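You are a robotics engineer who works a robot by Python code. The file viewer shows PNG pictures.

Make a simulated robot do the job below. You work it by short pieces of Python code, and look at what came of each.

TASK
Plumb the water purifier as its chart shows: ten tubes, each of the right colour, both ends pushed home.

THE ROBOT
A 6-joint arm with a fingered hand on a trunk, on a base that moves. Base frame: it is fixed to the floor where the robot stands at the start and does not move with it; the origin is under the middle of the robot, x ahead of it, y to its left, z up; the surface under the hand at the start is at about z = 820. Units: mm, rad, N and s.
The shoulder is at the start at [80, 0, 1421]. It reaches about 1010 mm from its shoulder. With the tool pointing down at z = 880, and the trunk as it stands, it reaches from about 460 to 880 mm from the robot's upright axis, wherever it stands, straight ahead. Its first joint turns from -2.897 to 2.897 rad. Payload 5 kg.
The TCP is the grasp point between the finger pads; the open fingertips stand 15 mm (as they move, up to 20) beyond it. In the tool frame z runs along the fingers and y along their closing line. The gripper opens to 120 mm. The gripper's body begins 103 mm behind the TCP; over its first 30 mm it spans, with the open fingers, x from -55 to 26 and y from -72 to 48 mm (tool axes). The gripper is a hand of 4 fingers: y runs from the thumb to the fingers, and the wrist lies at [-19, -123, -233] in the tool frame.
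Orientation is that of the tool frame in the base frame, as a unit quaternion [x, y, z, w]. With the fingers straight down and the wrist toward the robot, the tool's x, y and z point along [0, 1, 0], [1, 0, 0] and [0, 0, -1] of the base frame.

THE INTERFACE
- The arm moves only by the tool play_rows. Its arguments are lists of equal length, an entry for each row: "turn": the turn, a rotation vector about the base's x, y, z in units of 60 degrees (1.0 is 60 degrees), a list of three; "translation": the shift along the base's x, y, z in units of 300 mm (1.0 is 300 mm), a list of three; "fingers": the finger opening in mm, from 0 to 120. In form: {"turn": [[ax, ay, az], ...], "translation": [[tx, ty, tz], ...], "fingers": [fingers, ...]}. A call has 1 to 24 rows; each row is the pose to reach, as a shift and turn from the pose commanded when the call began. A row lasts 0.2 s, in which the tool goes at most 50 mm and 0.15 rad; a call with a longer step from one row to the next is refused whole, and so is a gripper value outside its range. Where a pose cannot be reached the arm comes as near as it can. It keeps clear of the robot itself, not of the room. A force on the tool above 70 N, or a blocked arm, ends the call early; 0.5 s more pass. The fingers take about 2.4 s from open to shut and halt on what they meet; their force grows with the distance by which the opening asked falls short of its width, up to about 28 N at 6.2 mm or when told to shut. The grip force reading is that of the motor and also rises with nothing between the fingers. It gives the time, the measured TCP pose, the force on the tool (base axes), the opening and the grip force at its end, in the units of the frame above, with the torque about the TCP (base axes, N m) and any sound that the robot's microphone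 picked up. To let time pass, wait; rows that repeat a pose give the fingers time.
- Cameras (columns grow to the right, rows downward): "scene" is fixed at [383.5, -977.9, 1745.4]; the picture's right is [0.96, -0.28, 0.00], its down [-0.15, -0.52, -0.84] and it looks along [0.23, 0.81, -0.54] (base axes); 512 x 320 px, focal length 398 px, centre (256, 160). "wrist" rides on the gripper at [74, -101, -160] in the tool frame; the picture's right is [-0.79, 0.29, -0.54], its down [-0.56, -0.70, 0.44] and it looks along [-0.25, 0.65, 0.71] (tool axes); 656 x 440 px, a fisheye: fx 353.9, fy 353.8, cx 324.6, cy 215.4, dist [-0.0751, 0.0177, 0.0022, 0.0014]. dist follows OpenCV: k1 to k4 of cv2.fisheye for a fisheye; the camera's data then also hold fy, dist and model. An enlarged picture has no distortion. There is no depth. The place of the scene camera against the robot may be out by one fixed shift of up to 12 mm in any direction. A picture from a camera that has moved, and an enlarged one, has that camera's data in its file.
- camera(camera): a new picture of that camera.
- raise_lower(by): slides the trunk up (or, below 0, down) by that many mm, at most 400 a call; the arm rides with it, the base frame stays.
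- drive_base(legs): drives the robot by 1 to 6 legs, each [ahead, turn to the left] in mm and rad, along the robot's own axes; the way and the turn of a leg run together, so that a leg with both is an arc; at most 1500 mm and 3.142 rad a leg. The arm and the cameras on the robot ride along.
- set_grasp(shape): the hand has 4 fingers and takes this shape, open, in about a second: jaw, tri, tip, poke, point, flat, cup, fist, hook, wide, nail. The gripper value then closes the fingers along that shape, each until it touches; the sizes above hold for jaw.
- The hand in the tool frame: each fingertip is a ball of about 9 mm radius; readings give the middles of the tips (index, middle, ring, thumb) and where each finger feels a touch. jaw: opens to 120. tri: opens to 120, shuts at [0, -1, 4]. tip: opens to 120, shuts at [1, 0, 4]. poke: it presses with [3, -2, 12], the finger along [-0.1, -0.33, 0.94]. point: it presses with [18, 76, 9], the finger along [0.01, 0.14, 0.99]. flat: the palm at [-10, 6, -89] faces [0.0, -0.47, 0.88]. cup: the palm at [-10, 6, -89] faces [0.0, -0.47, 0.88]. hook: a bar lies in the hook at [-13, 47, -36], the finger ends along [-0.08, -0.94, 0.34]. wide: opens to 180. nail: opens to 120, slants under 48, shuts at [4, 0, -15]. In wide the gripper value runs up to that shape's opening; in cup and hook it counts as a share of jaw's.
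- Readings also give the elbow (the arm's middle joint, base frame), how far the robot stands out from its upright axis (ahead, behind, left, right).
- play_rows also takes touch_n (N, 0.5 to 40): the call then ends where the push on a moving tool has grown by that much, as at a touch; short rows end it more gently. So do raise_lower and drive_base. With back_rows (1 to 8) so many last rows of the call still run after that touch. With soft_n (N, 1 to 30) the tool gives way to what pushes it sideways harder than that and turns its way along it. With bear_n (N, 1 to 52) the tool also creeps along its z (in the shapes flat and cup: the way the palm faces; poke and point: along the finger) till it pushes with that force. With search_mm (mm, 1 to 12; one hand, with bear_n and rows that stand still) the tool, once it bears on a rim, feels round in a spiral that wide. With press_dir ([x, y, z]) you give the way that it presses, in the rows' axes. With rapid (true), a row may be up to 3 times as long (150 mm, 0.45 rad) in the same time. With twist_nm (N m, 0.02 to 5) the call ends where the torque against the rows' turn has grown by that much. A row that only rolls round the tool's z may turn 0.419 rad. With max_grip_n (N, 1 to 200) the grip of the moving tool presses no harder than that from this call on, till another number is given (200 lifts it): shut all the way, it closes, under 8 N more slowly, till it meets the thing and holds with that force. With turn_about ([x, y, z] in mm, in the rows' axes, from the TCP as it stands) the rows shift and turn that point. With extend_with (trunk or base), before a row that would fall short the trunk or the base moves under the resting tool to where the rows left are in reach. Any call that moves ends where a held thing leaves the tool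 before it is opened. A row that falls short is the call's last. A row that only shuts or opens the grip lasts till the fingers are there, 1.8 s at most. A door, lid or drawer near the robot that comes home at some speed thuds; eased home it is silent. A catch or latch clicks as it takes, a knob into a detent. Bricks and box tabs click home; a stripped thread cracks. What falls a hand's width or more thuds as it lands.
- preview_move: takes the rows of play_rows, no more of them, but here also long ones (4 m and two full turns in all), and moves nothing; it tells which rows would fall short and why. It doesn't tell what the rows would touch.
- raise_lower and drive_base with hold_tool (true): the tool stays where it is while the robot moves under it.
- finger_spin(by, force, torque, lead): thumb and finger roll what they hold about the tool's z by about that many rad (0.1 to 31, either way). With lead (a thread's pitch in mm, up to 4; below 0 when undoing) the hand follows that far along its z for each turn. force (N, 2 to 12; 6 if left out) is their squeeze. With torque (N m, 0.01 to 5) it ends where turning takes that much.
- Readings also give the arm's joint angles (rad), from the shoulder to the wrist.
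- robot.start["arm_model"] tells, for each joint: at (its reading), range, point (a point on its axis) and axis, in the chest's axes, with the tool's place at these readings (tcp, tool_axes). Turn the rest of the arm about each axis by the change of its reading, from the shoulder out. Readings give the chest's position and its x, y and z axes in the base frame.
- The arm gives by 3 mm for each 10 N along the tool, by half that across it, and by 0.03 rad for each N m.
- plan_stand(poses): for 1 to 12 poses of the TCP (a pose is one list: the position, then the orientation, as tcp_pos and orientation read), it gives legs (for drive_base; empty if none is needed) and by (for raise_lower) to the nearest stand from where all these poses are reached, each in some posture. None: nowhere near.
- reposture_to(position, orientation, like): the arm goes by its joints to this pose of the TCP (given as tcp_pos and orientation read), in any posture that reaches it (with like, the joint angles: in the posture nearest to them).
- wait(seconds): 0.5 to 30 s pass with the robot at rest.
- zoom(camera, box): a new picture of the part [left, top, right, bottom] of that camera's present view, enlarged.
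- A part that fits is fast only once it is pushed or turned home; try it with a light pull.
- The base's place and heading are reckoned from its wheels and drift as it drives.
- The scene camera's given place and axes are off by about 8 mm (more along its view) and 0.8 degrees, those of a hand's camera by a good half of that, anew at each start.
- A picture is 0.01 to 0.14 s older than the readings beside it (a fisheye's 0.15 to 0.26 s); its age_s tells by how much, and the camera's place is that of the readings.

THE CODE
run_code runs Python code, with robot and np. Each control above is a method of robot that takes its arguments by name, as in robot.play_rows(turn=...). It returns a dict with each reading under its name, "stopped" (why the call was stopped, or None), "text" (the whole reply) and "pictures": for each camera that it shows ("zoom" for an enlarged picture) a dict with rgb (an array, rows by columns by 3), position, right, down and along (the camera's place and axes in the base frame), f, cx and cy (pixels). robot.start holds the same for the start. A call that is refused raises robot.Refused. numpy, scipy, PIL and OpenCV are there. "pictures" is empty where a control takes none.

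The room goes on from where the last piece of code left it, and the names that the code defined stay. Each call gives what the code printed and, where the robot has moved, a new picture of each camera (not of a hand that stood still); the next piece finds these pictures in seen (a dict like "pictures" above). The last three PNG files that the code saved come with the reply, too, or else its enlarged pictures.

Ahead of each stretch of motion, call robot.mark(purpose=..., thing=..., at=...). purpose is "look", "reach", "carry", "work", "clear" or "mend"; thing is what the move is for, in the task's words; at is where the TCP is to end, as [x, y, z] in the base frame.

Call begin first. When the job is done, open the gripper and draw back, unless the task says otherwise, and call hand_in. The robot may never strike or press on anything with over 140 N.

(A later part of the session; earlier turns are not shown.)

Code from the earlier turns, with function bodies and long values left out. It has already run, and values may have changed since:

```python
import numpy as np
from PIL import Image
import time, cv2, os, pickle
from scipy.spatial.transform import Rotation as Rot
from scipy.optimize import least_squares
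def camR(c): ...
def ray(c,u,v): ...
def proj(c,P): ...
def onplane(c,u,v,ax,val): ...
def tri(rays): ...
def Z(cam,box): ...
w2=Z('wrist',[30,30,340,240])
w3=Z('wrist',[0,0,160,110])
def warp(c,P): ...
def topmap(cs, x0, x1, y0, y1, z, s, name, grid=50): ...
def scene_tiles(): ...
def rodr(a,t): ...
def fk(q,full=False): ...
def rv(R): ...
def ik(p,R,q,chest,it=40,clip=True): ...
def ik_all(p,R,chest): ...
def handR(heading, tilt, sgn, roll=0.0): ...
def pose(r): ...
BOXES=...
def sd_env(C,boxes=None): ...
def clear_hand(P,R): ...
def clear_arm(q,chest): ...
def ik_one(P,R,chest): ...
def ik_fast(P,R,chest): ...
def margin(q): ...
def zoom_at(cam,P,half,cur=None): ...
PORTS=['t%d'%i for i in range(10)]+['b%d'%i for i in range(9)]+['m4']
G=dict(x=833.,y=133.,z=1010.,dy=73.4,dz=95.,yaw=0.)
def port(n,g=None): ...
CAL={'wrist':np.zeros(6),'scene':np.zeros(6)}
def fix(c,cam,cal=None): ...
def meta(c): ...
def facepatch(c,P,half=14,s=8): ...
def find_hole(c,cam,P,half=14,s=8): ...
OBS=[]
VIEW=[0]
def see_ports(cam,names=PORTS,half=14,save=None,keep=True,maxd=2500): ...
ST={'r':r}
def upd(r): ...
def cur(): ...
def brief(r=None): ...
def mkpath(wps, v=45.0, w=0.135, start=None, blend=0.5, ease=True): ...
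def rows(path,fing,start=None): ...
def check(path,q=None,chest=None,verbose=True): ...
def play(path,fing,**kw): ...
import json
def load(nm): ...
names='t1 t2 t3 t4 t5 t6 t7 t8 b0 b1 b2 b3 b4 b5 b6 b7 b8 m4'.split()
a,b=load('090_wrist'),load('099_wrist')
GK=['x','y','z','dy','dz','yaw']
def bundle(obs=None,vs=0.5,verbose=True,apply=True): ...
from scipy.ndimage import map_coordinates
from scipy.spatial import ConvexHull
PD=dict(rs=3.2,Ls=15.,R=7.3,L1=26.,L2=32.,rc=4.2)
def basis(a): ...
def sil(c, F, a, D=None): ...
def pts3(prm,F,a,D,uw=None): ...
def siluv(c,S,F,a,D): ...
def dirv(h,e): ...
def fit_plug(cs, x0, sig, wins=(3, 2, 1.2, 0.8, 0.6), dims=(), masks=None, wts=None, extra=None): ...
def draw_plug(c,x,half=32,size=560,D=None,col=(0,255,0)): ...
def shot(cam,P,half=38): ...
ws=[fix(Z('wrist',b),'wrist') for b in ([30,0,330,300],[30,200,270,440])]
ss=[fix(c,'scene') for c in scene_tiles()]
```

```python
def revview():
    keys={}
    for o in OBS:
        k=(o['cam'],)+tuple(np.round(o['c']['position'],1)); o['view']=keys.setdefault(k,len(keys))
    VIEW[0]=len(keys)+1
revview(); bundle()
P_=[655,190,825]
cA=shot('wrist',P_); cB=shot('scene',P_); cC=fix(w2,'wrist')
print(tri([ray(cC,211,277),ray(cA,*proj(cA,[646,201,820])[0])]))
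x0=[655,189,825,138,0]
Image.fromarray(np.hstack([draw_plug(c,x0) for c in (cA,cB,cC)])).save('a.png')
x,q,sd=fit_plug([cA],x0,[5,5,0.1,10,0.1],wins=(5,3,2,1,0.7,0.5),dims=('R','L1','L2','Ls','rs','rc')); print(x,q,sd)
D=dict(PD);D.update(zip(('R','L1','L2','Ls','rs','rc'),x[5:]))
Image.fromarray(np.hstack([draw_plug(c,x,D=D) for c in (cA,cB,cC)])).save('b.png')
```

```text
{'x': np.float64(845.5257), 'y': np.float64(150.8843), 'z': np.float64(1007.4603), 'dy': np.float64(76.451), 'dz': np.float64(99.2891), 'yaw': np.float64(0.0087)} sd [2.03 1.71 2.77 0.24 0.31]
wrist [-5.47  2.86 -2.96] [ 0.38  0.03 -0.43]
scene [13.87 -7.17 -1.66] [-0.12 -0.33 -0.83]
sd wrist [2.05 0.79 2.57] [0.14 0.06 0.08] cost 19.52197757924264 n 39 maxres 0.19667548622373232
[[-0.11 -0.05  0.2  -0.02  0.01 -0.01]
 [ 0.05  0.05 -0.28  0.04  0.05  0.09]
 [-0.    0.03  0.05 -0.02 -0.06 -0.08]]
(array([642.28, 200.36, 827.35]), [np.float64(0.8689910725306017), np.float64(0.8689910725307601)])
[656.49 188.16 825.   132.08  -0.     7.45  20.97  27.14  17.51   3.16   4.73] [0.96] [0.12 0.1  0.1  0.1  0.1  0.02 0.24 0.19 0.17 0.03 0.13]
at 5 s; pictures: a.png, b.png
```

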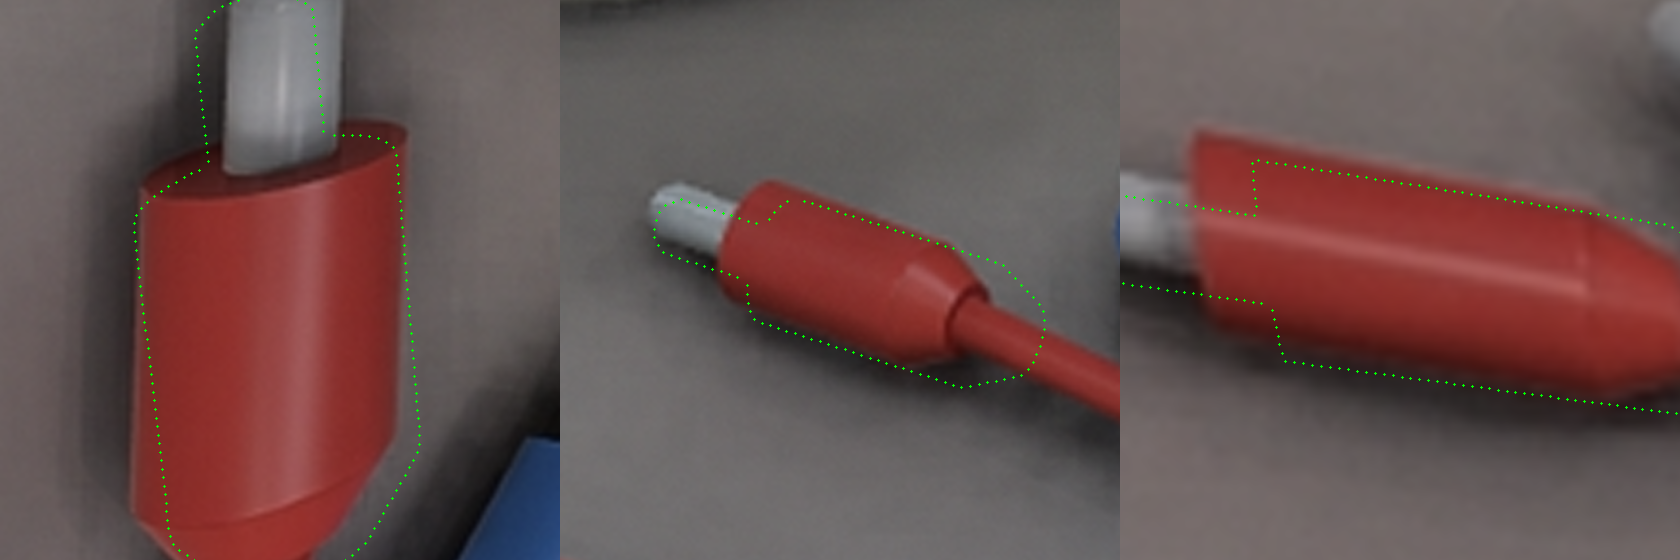

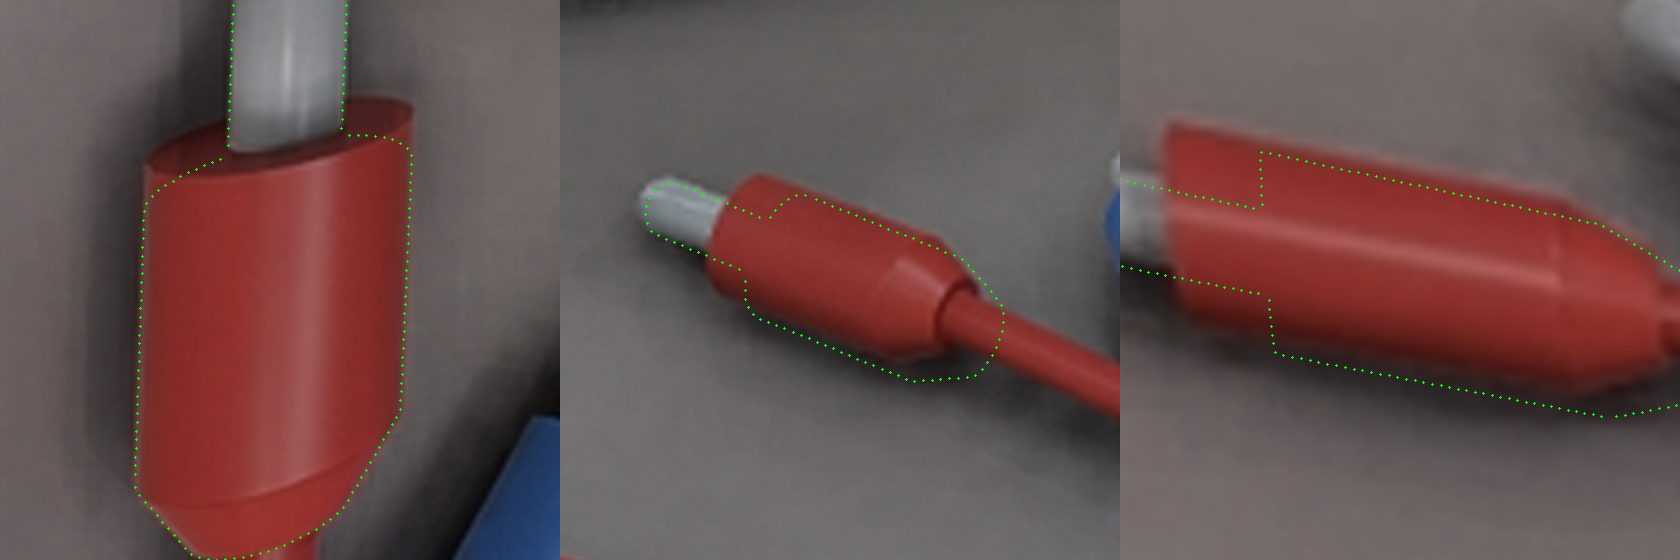

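```python
PD.update(R=7.5,L1=24.,L2=30.,Ls=14.,rs=3.17,rc=4.7)
print(see_ports('wrist',names=['b3','t3'],half=12,keep=False))
upd(robot.wait(seconds=0.5)); brief()
print(see_ports('wrist',names=['b3','t3'],half=12,keep=False))
print(meta(robot.camera(camera='wrist')['pictures']['wrist'])['position'])
```

```text
{'b3': array([ 0.  ,  0.3 , -0.01,  7.61]), 't3': array([ 0.  , -0.47,  0.04,  7.71])}
t 5.9 stop None tcp [737.4, 282.0, 902.2] F [-0.4, 0.7, -0.1] T [-0.02, 0.0, -0.03] gap 25.4 grip 0.0 q [-0.34  0.35  1.4   0.42 -0.83 -1.56] chest 1420.4
    mean force: [-0.11, 0.03, -0.22]
    fingertips: [[1.0, 22.2, 5.8], [-10.5, -3.9, -55.6], [-32.8, -8.2, -65.4], [0.2, -23.5, 2.9]]
{'b3': array([ 0.  , -0.02, -0.2 ,  7.62]), 't3': array([ 0.  ,  0.88, -0.2 ,  7.68])}
[561.3 195.4 957.2]
at 6 s; pictures: scene, wrist, 126_zoom.png, 129_zoom.png, 130_zoom.png
```

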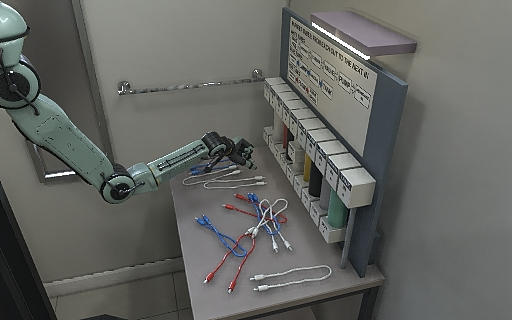

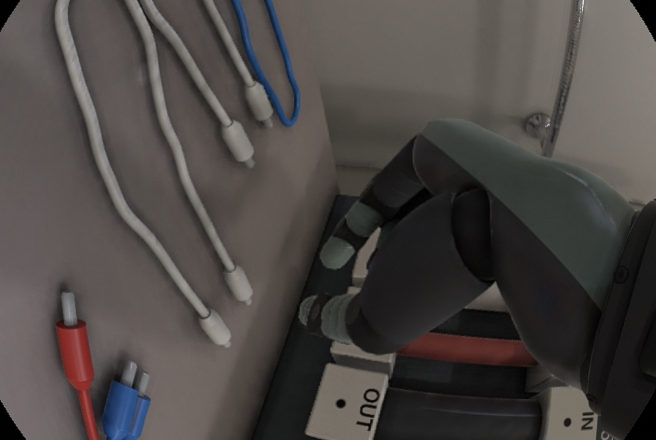

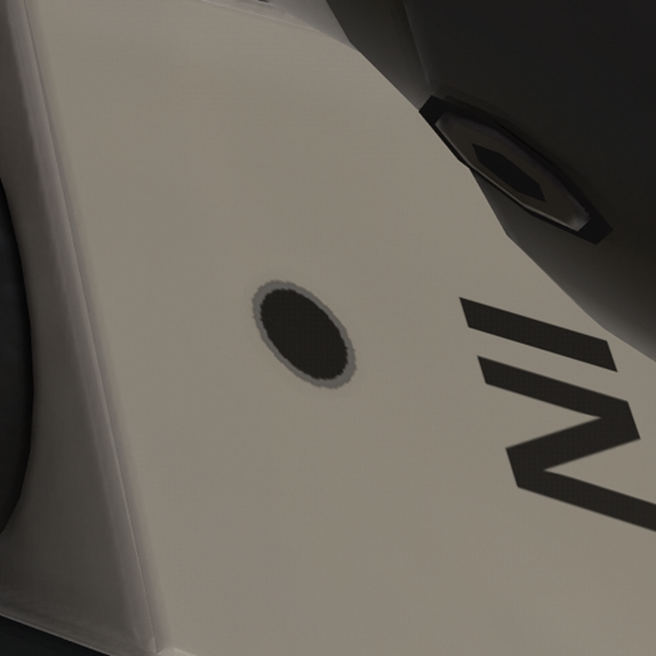

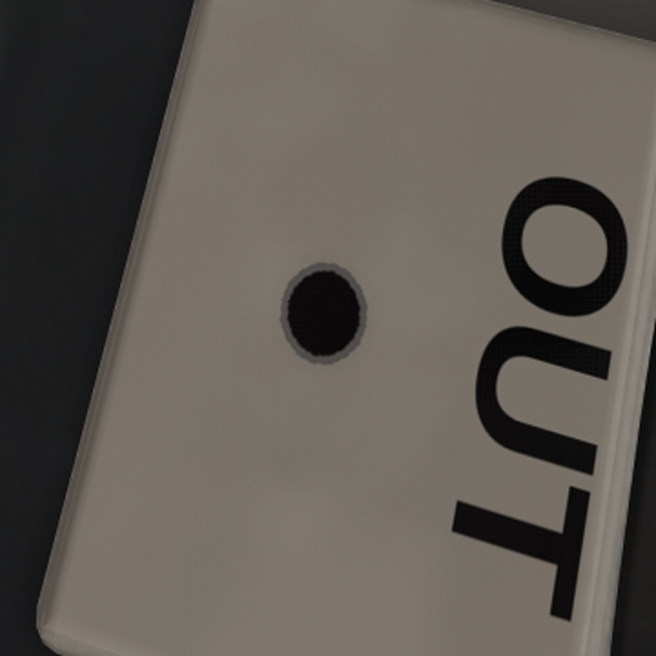

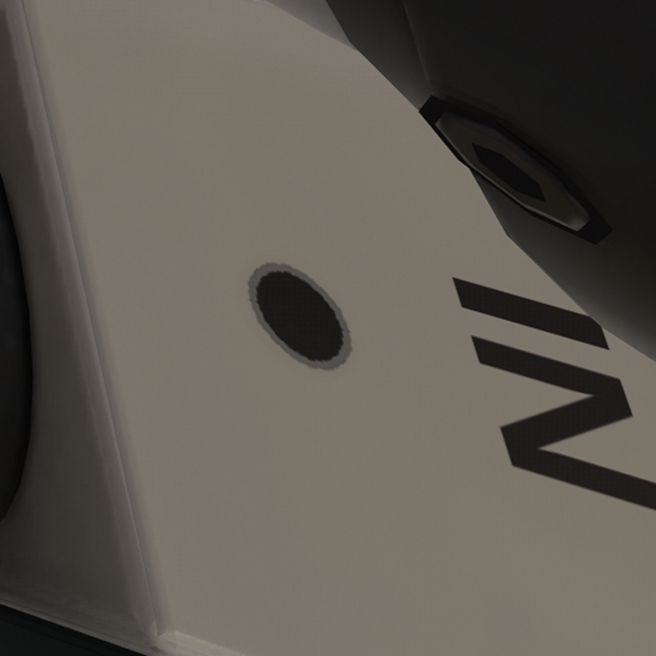

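```python
OBS=[o for o in OBS if not(o['cam']=='wrist' and abs(o['c']['position'][0]-561.2)<0.5)]
see_ports('wrist',names=['b3','t3'],half=12); revview()
for o in OBS: o['sd']=2.5 if abs(o['c']['position'][0]-436.6)<0.5 else 0.25
LM=[]  # landmarks: list of lists of (cam,meta,uv)
def lm(x0,cs,cams):
    o=[];ims=[]
    for c,cam in zip(cs,cams):
        cf=fix(c,cam); x,q,sd=fit_plug([cf],x0,[5,5,3,10,2],wins=(5,3,2,1,0.7,0.5)); print(cam,x,q)
        a=dirv(x[3],x[4]); ims.append(draw_plug(cf,x,half=45,size=330))
        o.append((cam,meta(c),proj(cf,x[:3]-8*a)[0]))
    return o,np.hstack(ims)
def rawshot(cam,P,half=38):
    c0=fix(robot.camera(camera=cam)['pictures'][cam],cam)
    hw=max(30 if cam=='scene' else 25,c0['f']*half/np.linalg.norm(np.array(P)-c0['position']))
    return zoom_at(cam,P,hw,c0)
ims=[];cand=[]
for x0,w in (([653,191,827,132,0],w2),([780,243,827,-3,0],w2),([786,284,827,-4,0],w2),([702,355,827,13,0],w3),([705,175,827,95,0],w2)):
    o,im=lm(x0,[rawshot('wrist',x0[:3]),rawshot('scene',x0[:3]),w],['wrist','scene','wrist']); ims.append(im); cand.append(o)
Image.fromarray(np.vstack(ims)).save('a.png')
```

```text
wrist [654.05 190.89 824.88 130.51  -2.67] [0.99]
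scene [654.05 195.19 823.42 127.9   -5.57] [0.97]
wrist [662.08 200.94 814.71 130.22  -3.96] [0.96]
wrist [775.14 241.15 824.53  -7.47  -0.29] [0.91]
scene [780.62 242.35 824.92  -6.52  -0.06] [0.69]
wrist [787.99 254.03 813.32  -6.6   -1.67] [0.96]
wrist [782.13 281.55 823.45  -5.58  -1.98] [0.73]
scene [785.63 282.51 824.07  -9.22   0.68] [0.61]
wrist [792.87 294.72 813.85  -4.87  -2.44] [0.95]
wrist [701.51 348.49 823.85   8.96   0.03] [0.94]
scene [700.36 352.75 822.34  14.66  -3.57] [0.95]
wrist [707.3  360.65 816.48  18.67  -7.75] [0.88]
wrist [699.54 178.13 828.4   93.21  -5.67] [1.0]
scene [700.08 173.76 825.89 109.49  -4.12] [0.75]
wrist [706.61 178.52 821.51  93.4   -3.61] [0.73]
at 6 s; pictures: a.png
```

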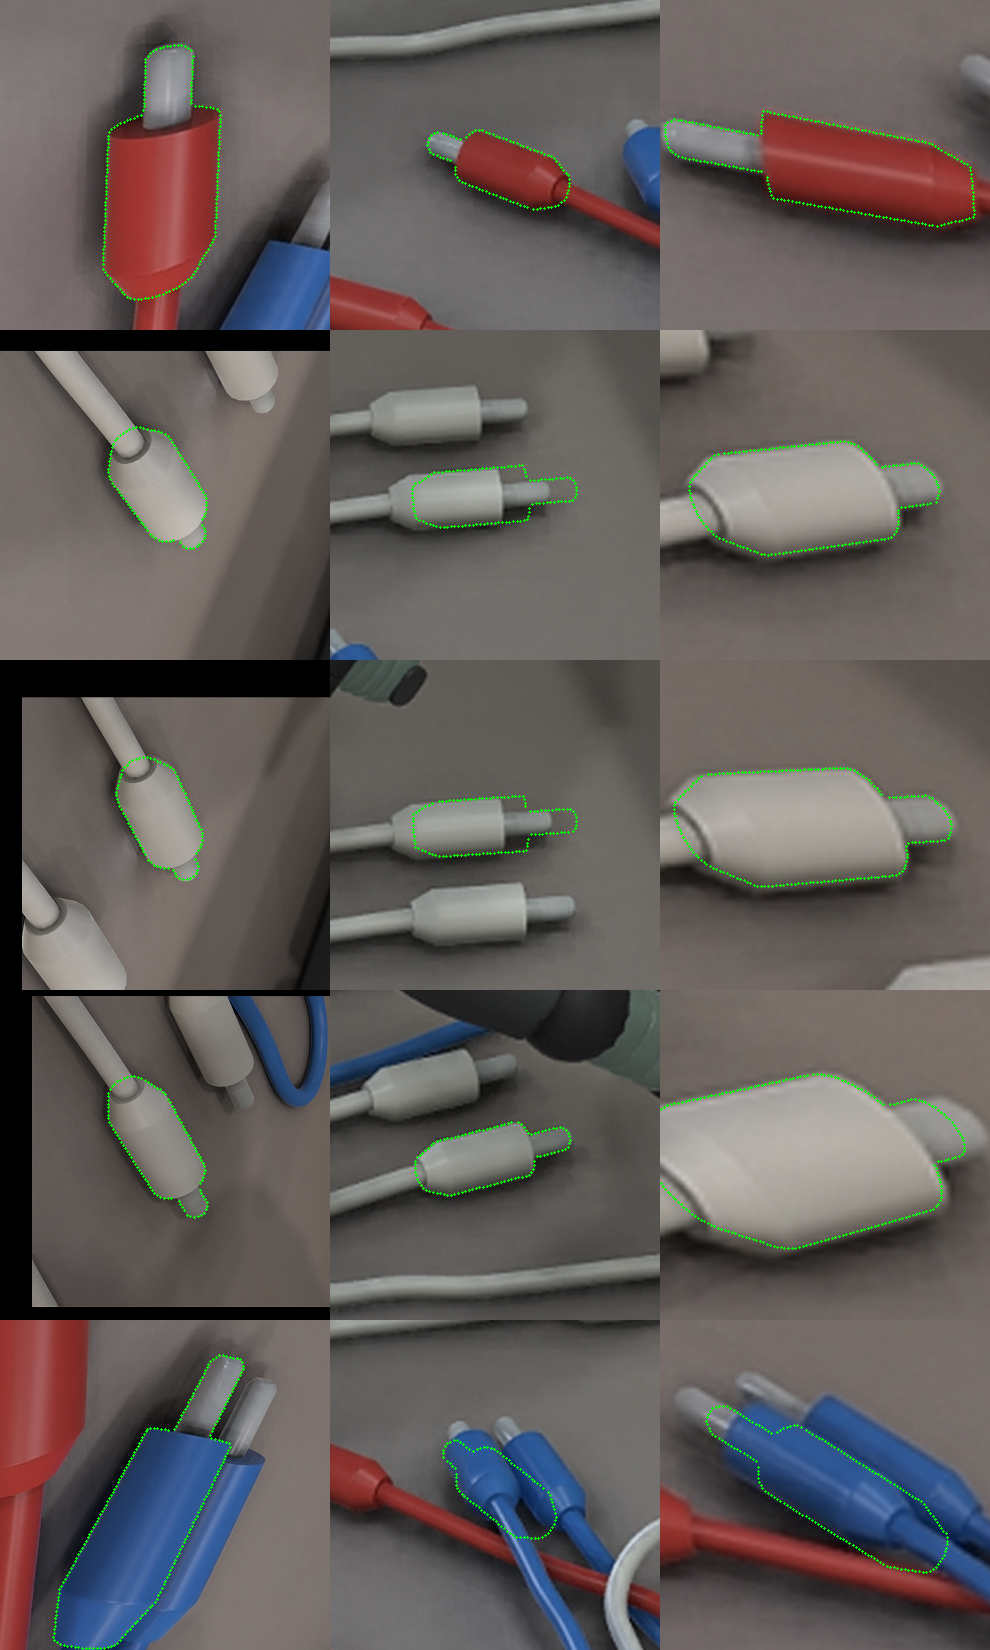

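```python
for i,x0 in ((1,[774,242,825,-6,0]),(2,[779,283,825,-7,0])):
    o,im=lm(x0,[rawshot('scene',x0[:3])],['scene']); cand[i][1]=o[0]; ims[i]=im
LM=[cand[0],cand[1],cand[2],cand[3][:2]]
for x0,w in (([606,148,824,140,0],w2),([507,108,824,110,0],w2),([756,-113,824,-83,0],w2),([712,-111,824,-96,0],w2)):
    o,im=lm(x0,[rawshot('scene',x0[:3]),w],['scene','wrist']); ims.append(im); cand.append(o)
Image.fromarray(np.vstack([np.hstack(ims[1:3])]+ims[5:])).save('a.png')
```

```text
scene [775.31 247.8  821.19 -10.55   2.08] [0.97]
scene [780.72 287.97 820.81  -9.55   1.59] [0.94]
scene [602.81 150.45 818.79 140.26  -1.86] [0.95]
wrist [612.12 151.51 809.11 144.73   1.7 ] [0.9]
scene [505.28 107.3  823.83 121.59   0.69] [0.44]
wrist [506.46 109.26 827.92 102.36  -0.4 ] [0.41]
scene [ 758.08 -110.21  820.25  -80.31    2.36] [0.97]
wrist [ 770.91 -119.08  813.07  -76.59   -2.41] [0.97]
scene [ 712.42 -109.32  821.81  -96.11    1.36] [0.99]
wrist [ 723.14 -116.24  813.76  -96.21    0.37] [1.0]
at 6 s; pictures: a.png
```

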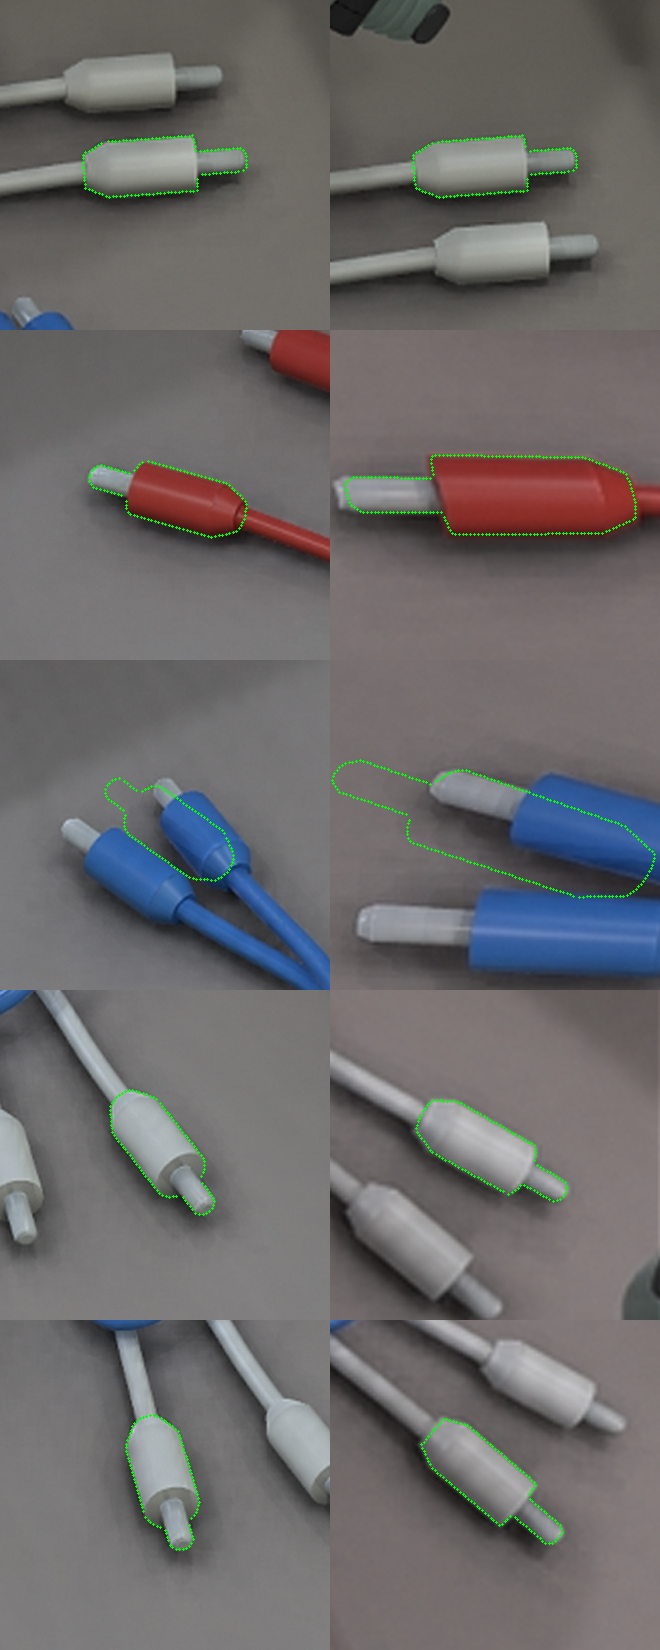

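```python
LM=[cand[0],cand[1],cand[2],cand[3][:2],cand[5],cand[7],cand[8]]
ZP=[825.]
EXTRA=[]
def vkey(m): return tuple(np.round(m['position'],0))
def bundle(verbose=True,apply=True):
    obs=OBS; sds={}
    for o in obs:
        if o['cam']=='wrist': sds[vkey(o['c'])]=o.get('sd',0.25)
    for L in LM:
        for cam,m,uv in L:
            if cam=='wrist': sds.setdefault(vkey(m),0.25)
    vi={v:i for i,v in enumerate(sds)}; sv=np.array(list(sds.values()))[:,None]; nl=len(LM)
    def un(x): return dict(zip(GK,x[:6])),{'wrist':x[6:12],'scene':x[12:18]},x[18],x[19:19+3*nl].reshape(-1,3),x[19+3*nl:].reshape(-1,6)
    def prep(cam,m,uv):
        Rc=camR(m);U,_,Vt=np.linalg.svd(Rc);Rc=U@Vt; d=np.array([(uv[0]-m['cx'])/m['f'],(uv[1]-m['cy'])/m['f'],1.]); return (cam=='wrist',vi[vkey(m)] if cam=='wrist' else 0,np.array(m['position']),Rc,d/np.linalg.norm(d))
    A=[prep(o['cam'],o['c'],o['uv']) for o in obs]+[prep(*l) for L in LM for l in L]
    isw=np.array([a[0] for a in A]);vv=np.array([a[1] for a in A]);pos=np.array([a[2] for a in A]);RC=np.array([a[3] for a in A]);dd=np.array([a[4] for a in A])
    li=[i for i,L in enumerate(LM) for l in L]; sg=np.r_[np.full(len(obs),0.15),np.full(len(li),0.5)][:,None]
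    def res(x,ret=False):
        g,cal,zp,X,V=un(x); K=np.where(isw[:,None],cal['wrist']+V[vv],cal['scene'])
        p=pos+np.einsum('nij,nj->ni',RC,K[:,:3]); d=np.einsum('nij,nj->ni',RC,Rot.from_rotvec(K[:,3:]).apply(dd))
        pp={n:port(n,g) for n in PORTS}; P=np.r_[[pp[o['n']] for o in obs],X[li]]; e=np.cross(P-p,d)
        if ret: return np.linalg.norm(e,axis=1)
        return np.r_[(e/sg).ravel(),x[6:9]/5,x[9:12]/0.008,x[12:15]/12,x[15:18]/0.014,(V[:,:3]/sv).ravel(),(V[:,3:]/(sv*0.003)).ravel(),(X[:,2]-zp)/0.6,[f(g,cal,zp) for f in EXTRA]]
    X0=[tri([ray(fix(m,cam),*uv) for cam,m,uv in L])[0] for L in LM]
    x0=np.r_[[G[k] for k in GK],CAL['wrist'],CAL['scene'],ZP[0],np.ravel(X0),np.zeros(6*len(vi))]
    s=least_squares(res,x0,x_scale='jac'); g,cal,zp,X,V=un(s.x); sd=np.sqrt(np.diag(np.linalg.inv(s.jac.T@s.jac)))
    if verbose:
        print({k:round(float(v),4) for k,v in g.items()},'sd',sd[:5],'zplug %.1f+-%.1f'%(zp,sd[18]))
        for k in cal: print(k,cal[k][:3],np.degrees(cal[k][3:]))
        e=res(s.x,True); print('sd wrist',sd[6:9],np.degrees(sd[9:12]),'cost %.1f'%(2*s.cost),'n',len(obs),'maxres %.2f'%e[:len(obs)].max(),'lm',e[len(obs):])
        print(np.c_[V[:,:3],np.degrees(V[:,3:])][-6:])
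    if apply: G.update({k:float(v) for k,v in g.items()}); CAL.update(cal); ZP[0]=zp
    return X
print(bundle())
```

```text
{'x': 845.183, 'y': 148.0546, 'z': 1007.6895, 'dy': 76.4999, 'dz': 99.3434, 'yaw': 0.0031} sd [2.26 1.98 3.72 0.22 0.28] zplug 826.8+-3.8
wrist [-6.05  4.02 -3.88] [ 0.16  0.24 -0.19]
scene [ 7.64 -6.11 -4.36] [-0.11 -0.07 -0.66]
sd wrist [2.8  0.75 3.42] [0.15 0.07 0.09] cost 8.5 n 39 maxres 0.07 lm [0.21 0.06 0.23 0.23 0.14 0.16 0.14 0.08 0.2  0.1  0.13 0.19 0.22 0.1  0.09 0.13 0.1 ]
[[-0.02  0.   -0.    0.01  0.   -0.01]
 [ 0.22 -0.47 -0.13 -0.   -0.09 -0.01]
 [-0.    0.01 -0.01 -0.01 -0.    0.  ]]
[[ 657.87  183.67  827.04]
 [ 765.27  239.7   826.63]
 [ 770.69  278.76  826.82]
 [ 692.06  343.01  826.92]
 [ 606.85  134.51  826.95]
 [ 752.4  -111.07  826.83]
 [ 709.81 -108.06  826.67]]
at 6 s; pictures: none, as the robot has not moved
```

```python
def setboxes():
    global BOXES
    x=G['x'];y0=port('t0')[1]+37;y9=port('t9')[1]-37;y8=port('t8')[1]-37;zt=G['z']+G['dz'];zb=G['z']-G['dz']
    BOXES=[([420,-305,780],[960,525,820]),([x,y9,zt-18],[x+75,y0,zt+58]),([x,y8,zb-18],[x+75,y0,zb+36]),([x,G['y']-37,G['z']-18],[x+75,G['y']+37,G['z']+36]),([x+8,y8,zb],[x+75,y0,zt]),([x+65,-300,820],[x+110,510,1480])]
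setboxes()
def measure(x0,cams=('wrist','scene'),sig=(5,5,0.7,10,1.5),wins=(4,2.5,1.5,1,0.7,0.5),save='a.png'):
    cs=[shot(c,np.array(x0[:3])-8*dirv(x0[3],x0[4])) for c in cams]
    x,q,sd=fit_plug(cs,x0,sig,wins=wins); print('plug',x,q,'sd',sd)
    if save: Image.fromarray(np.hstack([draw_plug(c,x,half=45,size=480) for c in cs])).save(save)
    return x
x=measure([778.6,277.8,826.8,-7,0])
PC=np.array([0.6,-0.5,4.3]); BACK=16.
def grasp_pose(x,tilt,sgn,dz=0.,back=None,roll=None):
    a=dirv(x[3],0); R=handR(x[3],tilt,sgn,roll if roll is not None else -sgn*3.5)
    C=np.array(x[:3])-(back or BACK)*dirv(x[3],x[4])+[0,0,dz]
    return C-R@PC,R
Pg,Rg=grasp_pose(x,47,-1); print(Pg,[ (Rg@t)[2] for t in np.array(ST['r']['fingertips'])[[0,3]]])
```

```text
plug [778.59 278.   826.41  -7.14  -0.66] [0.91, 0.93] sd [0.09 0.08 0.07 0.26 0.23]
[760.03 280.62 829.98] [np.float64(-3.3229245166080634), np.float64(-3.554744852347859)]
at 6 s; pictures: a.png
```

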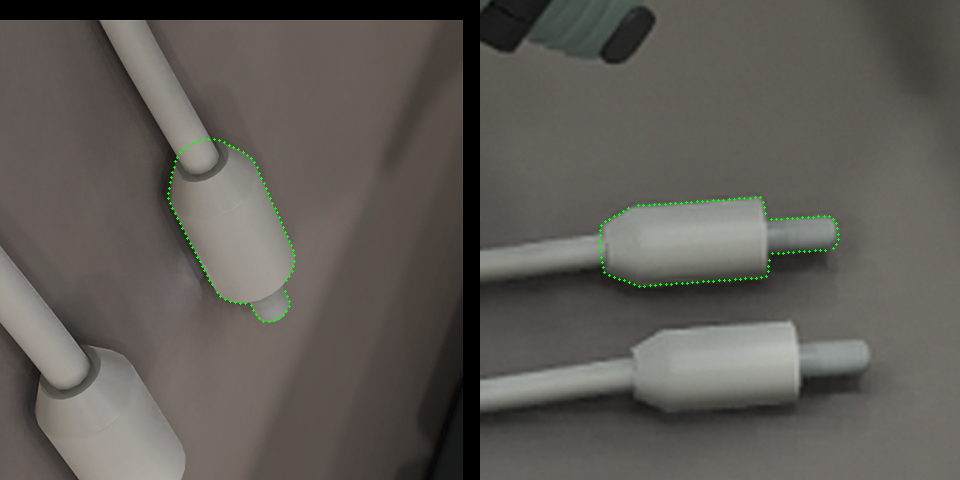

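```python
robot.mark(purpose='reach',thing='white tube end',at=Pg.round().tolist())
p=mkpath([(Pg+[0,0,30],Rg),(Pg+[0,0,11],Rg,0.5)]); check(p)
r=play(p,26); brief()
P0,R0=cur()
r=play([(Pg+[0,0,11-3*k],Rg) for k in range(1,6)],26,touch_n=2.0); brief()
P0,R0=cur(); print('tips',np.array(r['fingertips'])[[0,3]]@R0.T+P0)
c=shot('wrist',Pg,50); c2=shot('scene',Pg,50)
Image.fromarray(np.hstack([draw_plug(k,x,half=50,size=600) for k in (c,c2)])).save('a.png')
```

```text
rows 4 bad [] margin 1.08 jump 0.11 |q6|min 0.60 hand 20 (3, 0) arm 131 qend [-0.32  0.41  1.11  0.6  -0.6  -1.73]
t 7.1 stop None tcp [756.3, 278.6, 839.5] F [0.6, -1.0, 0.2] T [0.0, 0.01, 0.0] gap 26.5 grip 0.1 q [-0.32  0.4   1.12  0.59 -0.6  -1.72] chest 1420.4
    fingertips: [[1.0, 22.2, 5.8], [-10.5, -3.9, -55.6], [-32.8, -8.2, -65.4], [0.2, -23.5, 2.9]]
    joints allow a turn about the tool's z of: [0.524, -1.745]
t 8.4 stop stopped in row 4: the force on the tool changed by as much as was asked; the commanded pose now lies on the row's line, as far along as the tool got tcp [762.3, 280.8, 836.6] F [-1.2, -0.3, 0.8] T [-0.02, -0.02, -0.02] gap 25.1 grip 0.0 q [-0.32  0.42  1.08  0.62 -0.58 -1.75] chest 1420.4
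    fingertips: [[1.0, 22.2, 5.8], [-10.5, -3.9, -55.6], [-32.8, -8.2, -65.4], [-0.9, -22.5, 5.0]]
    touch: [-, -, -, [3.9, -27.0, 15.4]]
    joints allow a turn about the tool's z of: [0.524, -1.571]
    stopped in row 4: the force on the tool changed by as much as was asked; the commanded pose now lies on the row's line, as far along as the tool got
tips [[768.73 302.6  833.28]
 [763.68 258.14 832.5 ]]
at 8 s; pictures: scene, wrist, a.png
```

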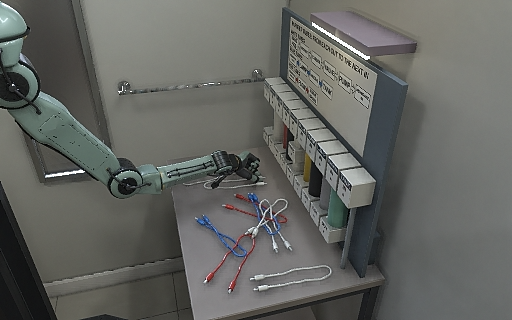

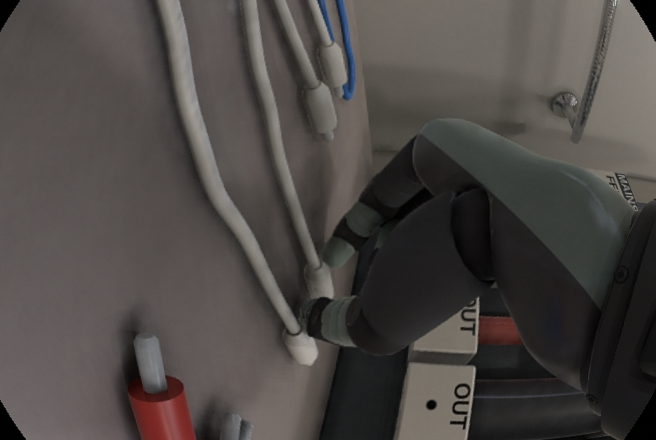

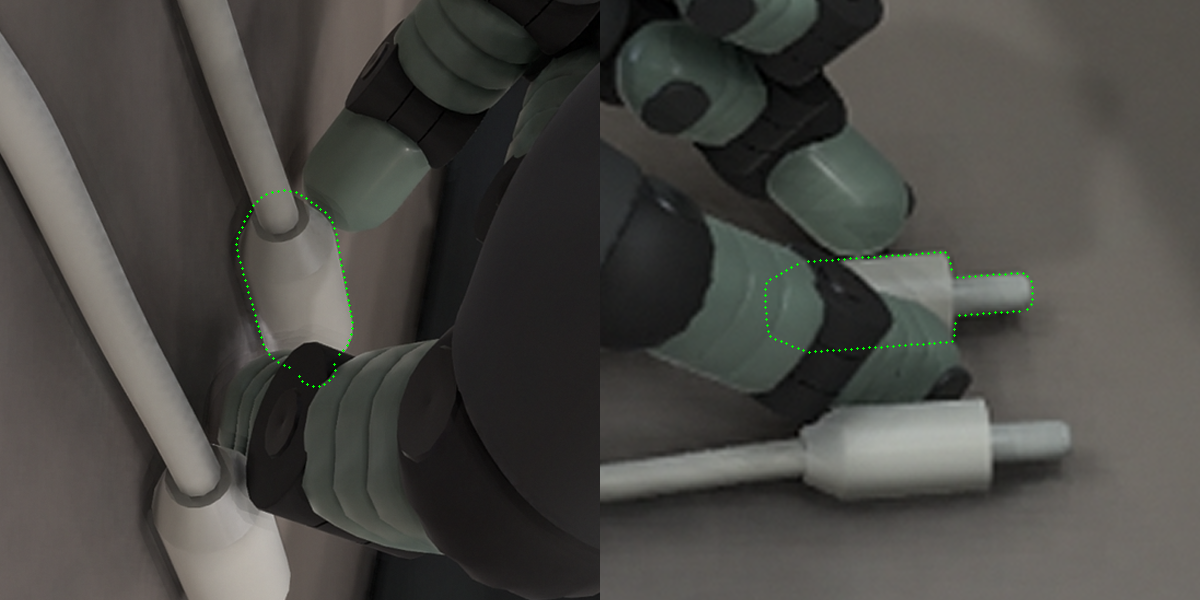

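```python
print(R0@[3.9,-27,15.4]+P0, r.get('touch'))
print(Rot.from_matrix(R0@Rg.T).as_rotvec(degrees=True))
x1=measure([773,239,826.6,-8,0],cams=('scene',))
c=shot('scene',P0,30); c2=shot('wrist',P0+[0,-10,0],35)
out=[]
for k in (c,c2):
    im=k['rgb'].copy()
    for t in np.array(r['fingertips'])[[0,3]]@R0.T+P0:
        u=proj(k,t)[0]; cv2.circle(im,(int(u[0]),int(u[1])),int(9*k['f']/((t-k['position'])@k['along'])),(255,255,0),1)
    u=proj(k,R0@[3.9,-27,15.4]+P0)[0]; cv2.circle(im,(int(u[0]),int(u[1])),2,(255,0,0),-1)
    out.append(im)
Image.fromarray(out[0]).resize((1280,800),Image.BICUBIC).save('b.png'); Image.fromarray(out[1]).save('c.png')
```

```text
[767.52 253.76 821.66] [None, None, None, [3.9, -27.0, 15.4]]
[-0.05 -0.19 -0.25]
plug [773.16 236.98 826.13 -10.72   1.32] [0.94] sd [0.28 0.89 0.67 0.94 0.69]
at 8 s; pictures: a.png, b.png, c.png
```

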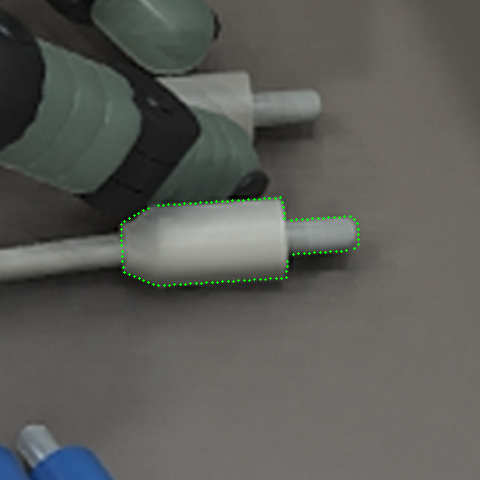

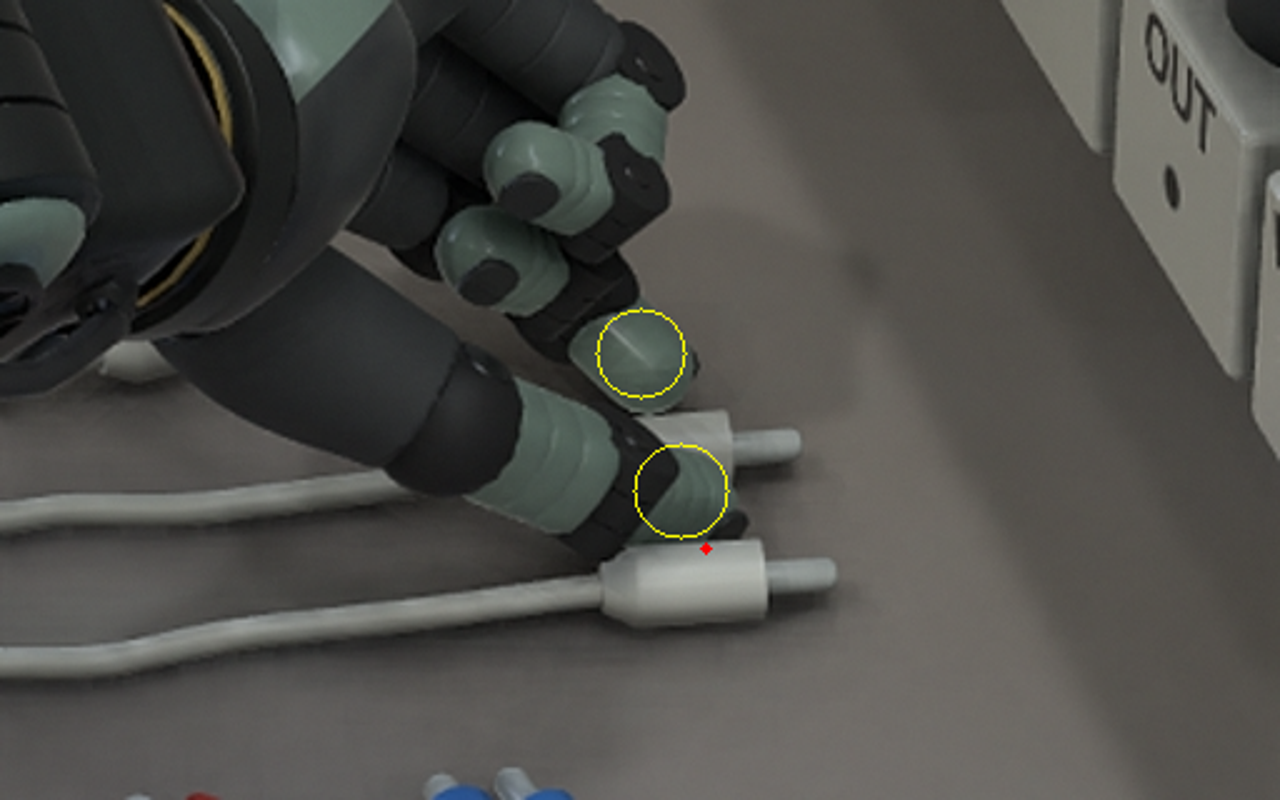

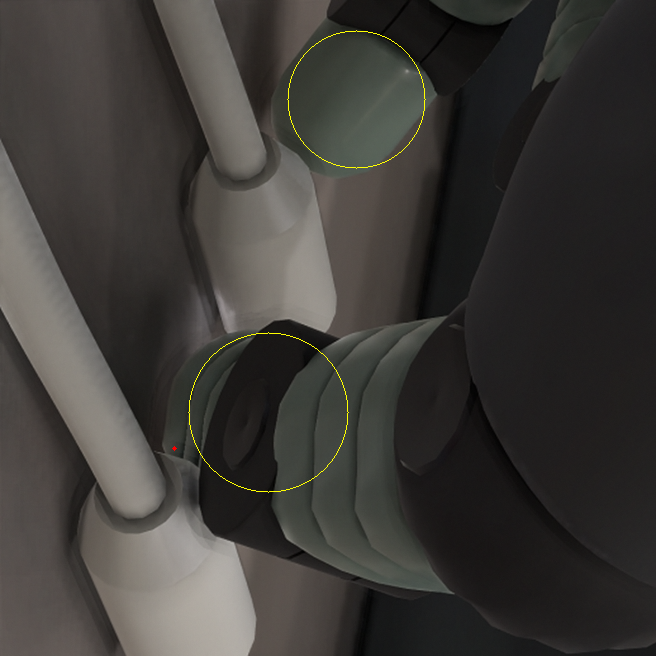

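```python
ST['cmd']=(np.array([763.1,281.3,836.3]),R0)
def cmd(): return ST['cmd']
def mkp(wps,**kw):
    kw.setdefault('start',cmd()); return mkpath(wps,**kw)
def play(path,fing,**kw):
    f=list(fing) if hasattr(fing,'__len__') else [fing]*len(path)
    for i in range(0,len(path),24):
        seg=path[i:i+24]; st=cmd()
        r=upd(robot.play_rows(**rows(seg,f[i:i+24],start=st),**kw))
        if r['stopped'] or 'bear_n' in kw or 'soft_n' in kw:
            P,R=cur(); pts=[st]+list(seg); best=None
            if 'bear_n' in kw or 'soft_n' in kw: ST['cmd']=(P,R)
            else:
                for (A,RA),(B,RB) in zip(pts[:-1],pts[1:]):
                    d=B-A; t=np.clip((P-A)@d/max(d@d,1e-9),0,1); Q=A+t*d; e=np.linalg.norm(P-Q)
                    if best is None or e<best[0]: best=(e,Q,Rot.from_rotvec(t*rv(RB@RA.T)).as_matrix()@RA)
                ST['cmd']=(best[1],best[2])
            if r['stopped']: break
        else: ST['cmd']=(np.array(seg[-1][0],float),seg[-1][1])
    return r
robot.mark(purpose='reach',thing='white tube end',at=[763,281,836])
r=play([cmd()],0,max_grip_n=22); brief()
Pc,Rc=cmd()
robot.mark(purpose='carry',thing='white tube end',at=[763,290,875])
p=mkp([(Pc+[0,3,35],Rc)],v=14); r=play(p+p[-1:],0); brief()
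P0,R0=cur(); print(P0-cmd()[0])
c=shot('wrist',P0,50); c2=shot('scene',P0,50)
xx=np.r_[P0+R0@PC+13*dirv(-7,0)-[0,0,4],-7,0]
Image.fromarray(np.hstack([draw_plug(k,xx,half=50,size=600) for k in (c,c2)])).save('a.png')
```

```text
t 9.9 stop None tcp [761.6, 282.9, 837.2] F [-1.0, -0.1, 2.0] T [0.08, -0.07, 0.02] gap 9.4 grip 21.6 q [-0.32  0.42  1.08  0.63 -0.58 -1.75] chest 1421.0
    mean force: [0.2, 0.06, 2.73]
    fingertips: [[6.6, 11.7, 5.2], [-11.2, -5.1, -63.7], [-32.4, -7.4, -71.2], [-9.3, -7.4, 1.6]]
    touch: [[5.2, 7.8, 7.6], -, -, [-3.8, -3.9, 2.7]]
    joints allow a turn about the tool's z of: [0.524, -1.571]
t 11.3 stop None tcp [763.3, 284.3, 869.9] F [0.2, 0.5, 0.7] T [-0.01, -0.03, 0.02] gap 6.4 grip 21.8 q [-0.33  0.41  1.19  0.53 -0.67 -1.64] chest 1421.6
    fingertips: [[3.1, 11.8, 4.6], [-11.0, -3.2, -68.8], [-32.9, -4.9, -78.2], [-10.0, -9.9, 1.5]]
    touch: [[1.0, 5.3, 6.2], -, -, [-5.0, -5.3, 4.6]]
    joints allow a turn about the tool's z of: [0.524, -1.92]
[ 0.2  0.  -1.4]
at 11 s; pictures: scene, wrist, a.png
```

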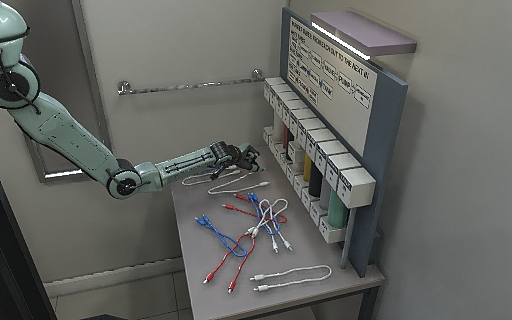

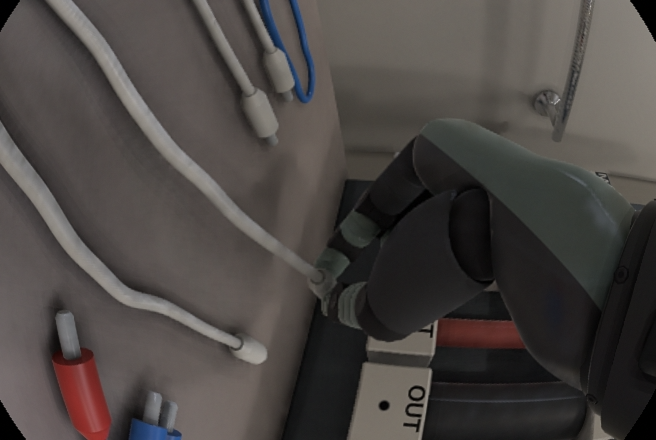

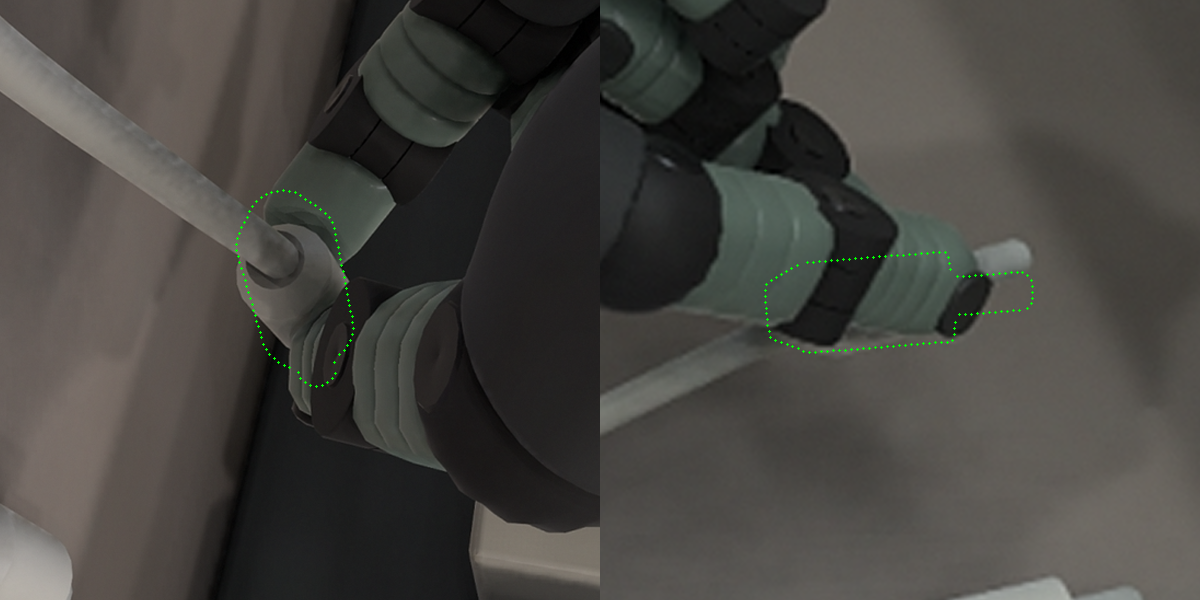

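```python
C=P0+R0@np.array([-2,0,5.5]); print(C)
cs=[c,c2]
# rear of the cone in the wrist picture, stem tip in the scene picture
def unzoom(c,x,uv,half=50,size=600):
    F,a=np.array(x[:3],float),dirv(x[3],x[4]); m=proj(c,F-8*a)[0]; k=c['f']/np.linalg.norm(F-c['position']); sc=size/(2*half*k)
    return (np.array(uv)-size/2)/sc+m
r1=ray(c,*unzoom(c,xx,(277,252))); r2=ray(c2,*unzoom(c2,xx,(428,250))); r3=ray(c2,*unzoom(c2,xx,(190,325)))
rear=tri([r1,r3]); print(rear)
best=[]
for h in (10,25,40):
  for e in (0,12,24):
    x0=np.r_[rear[0]+30*dirv(h,e),h,e]
    xq,q,sd=fit_plug(cs,x0,[3,3,3,10,10],wins=(3,2,1.2,0.8)); best.append((sum(q),xq)); print(xq,q)
xq=max(best,key=lambda t:t[0])[1]
Image.fromarray(np.hstack([draw_plug(k,xq,half=50,size=600) for k in (c,c2)])).save('a.png')
cz=Z('scene',[195,135,281,200]); Image.fromarray(cz['rgb']).resize((1280,800),Image.BICUBIC).save('b.png')
```

```text
[768.66 283.76 867.61]
(array([751.25, 280.84, 862.63]), [np.float64(0.22464654328751368), np.float64(0.22464654328755307)])
[783.79 286.56 863.2    9.7    3.37] [0.66, 0.27]
[783.64 286.51 868.6    8.78  17.95] [0.44, 0.21]
[780.34 283.7  874.71   8.21  22.52] [0.25, 0.21]
[777.31 292.02 859.73  26.7  -13.13] [0.33, 0.34]
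[778.82 290.36 866.17  23.67   0.97] [0.3, 0.38]
[774.3  291.3  876.35  26.69  23.53] [0.21, 0.13]
[771.84 302.56 865.44  47.36   2.2 ] [0.29, 0.18]
[768.19 301.56 866.45  56.25   0.1 ] [0.17, 0.41]
[770.24 295.9  878.77  43.21  31.43] [0.19, 0.3]
at 12 s; pictures: a.png, b.png
```

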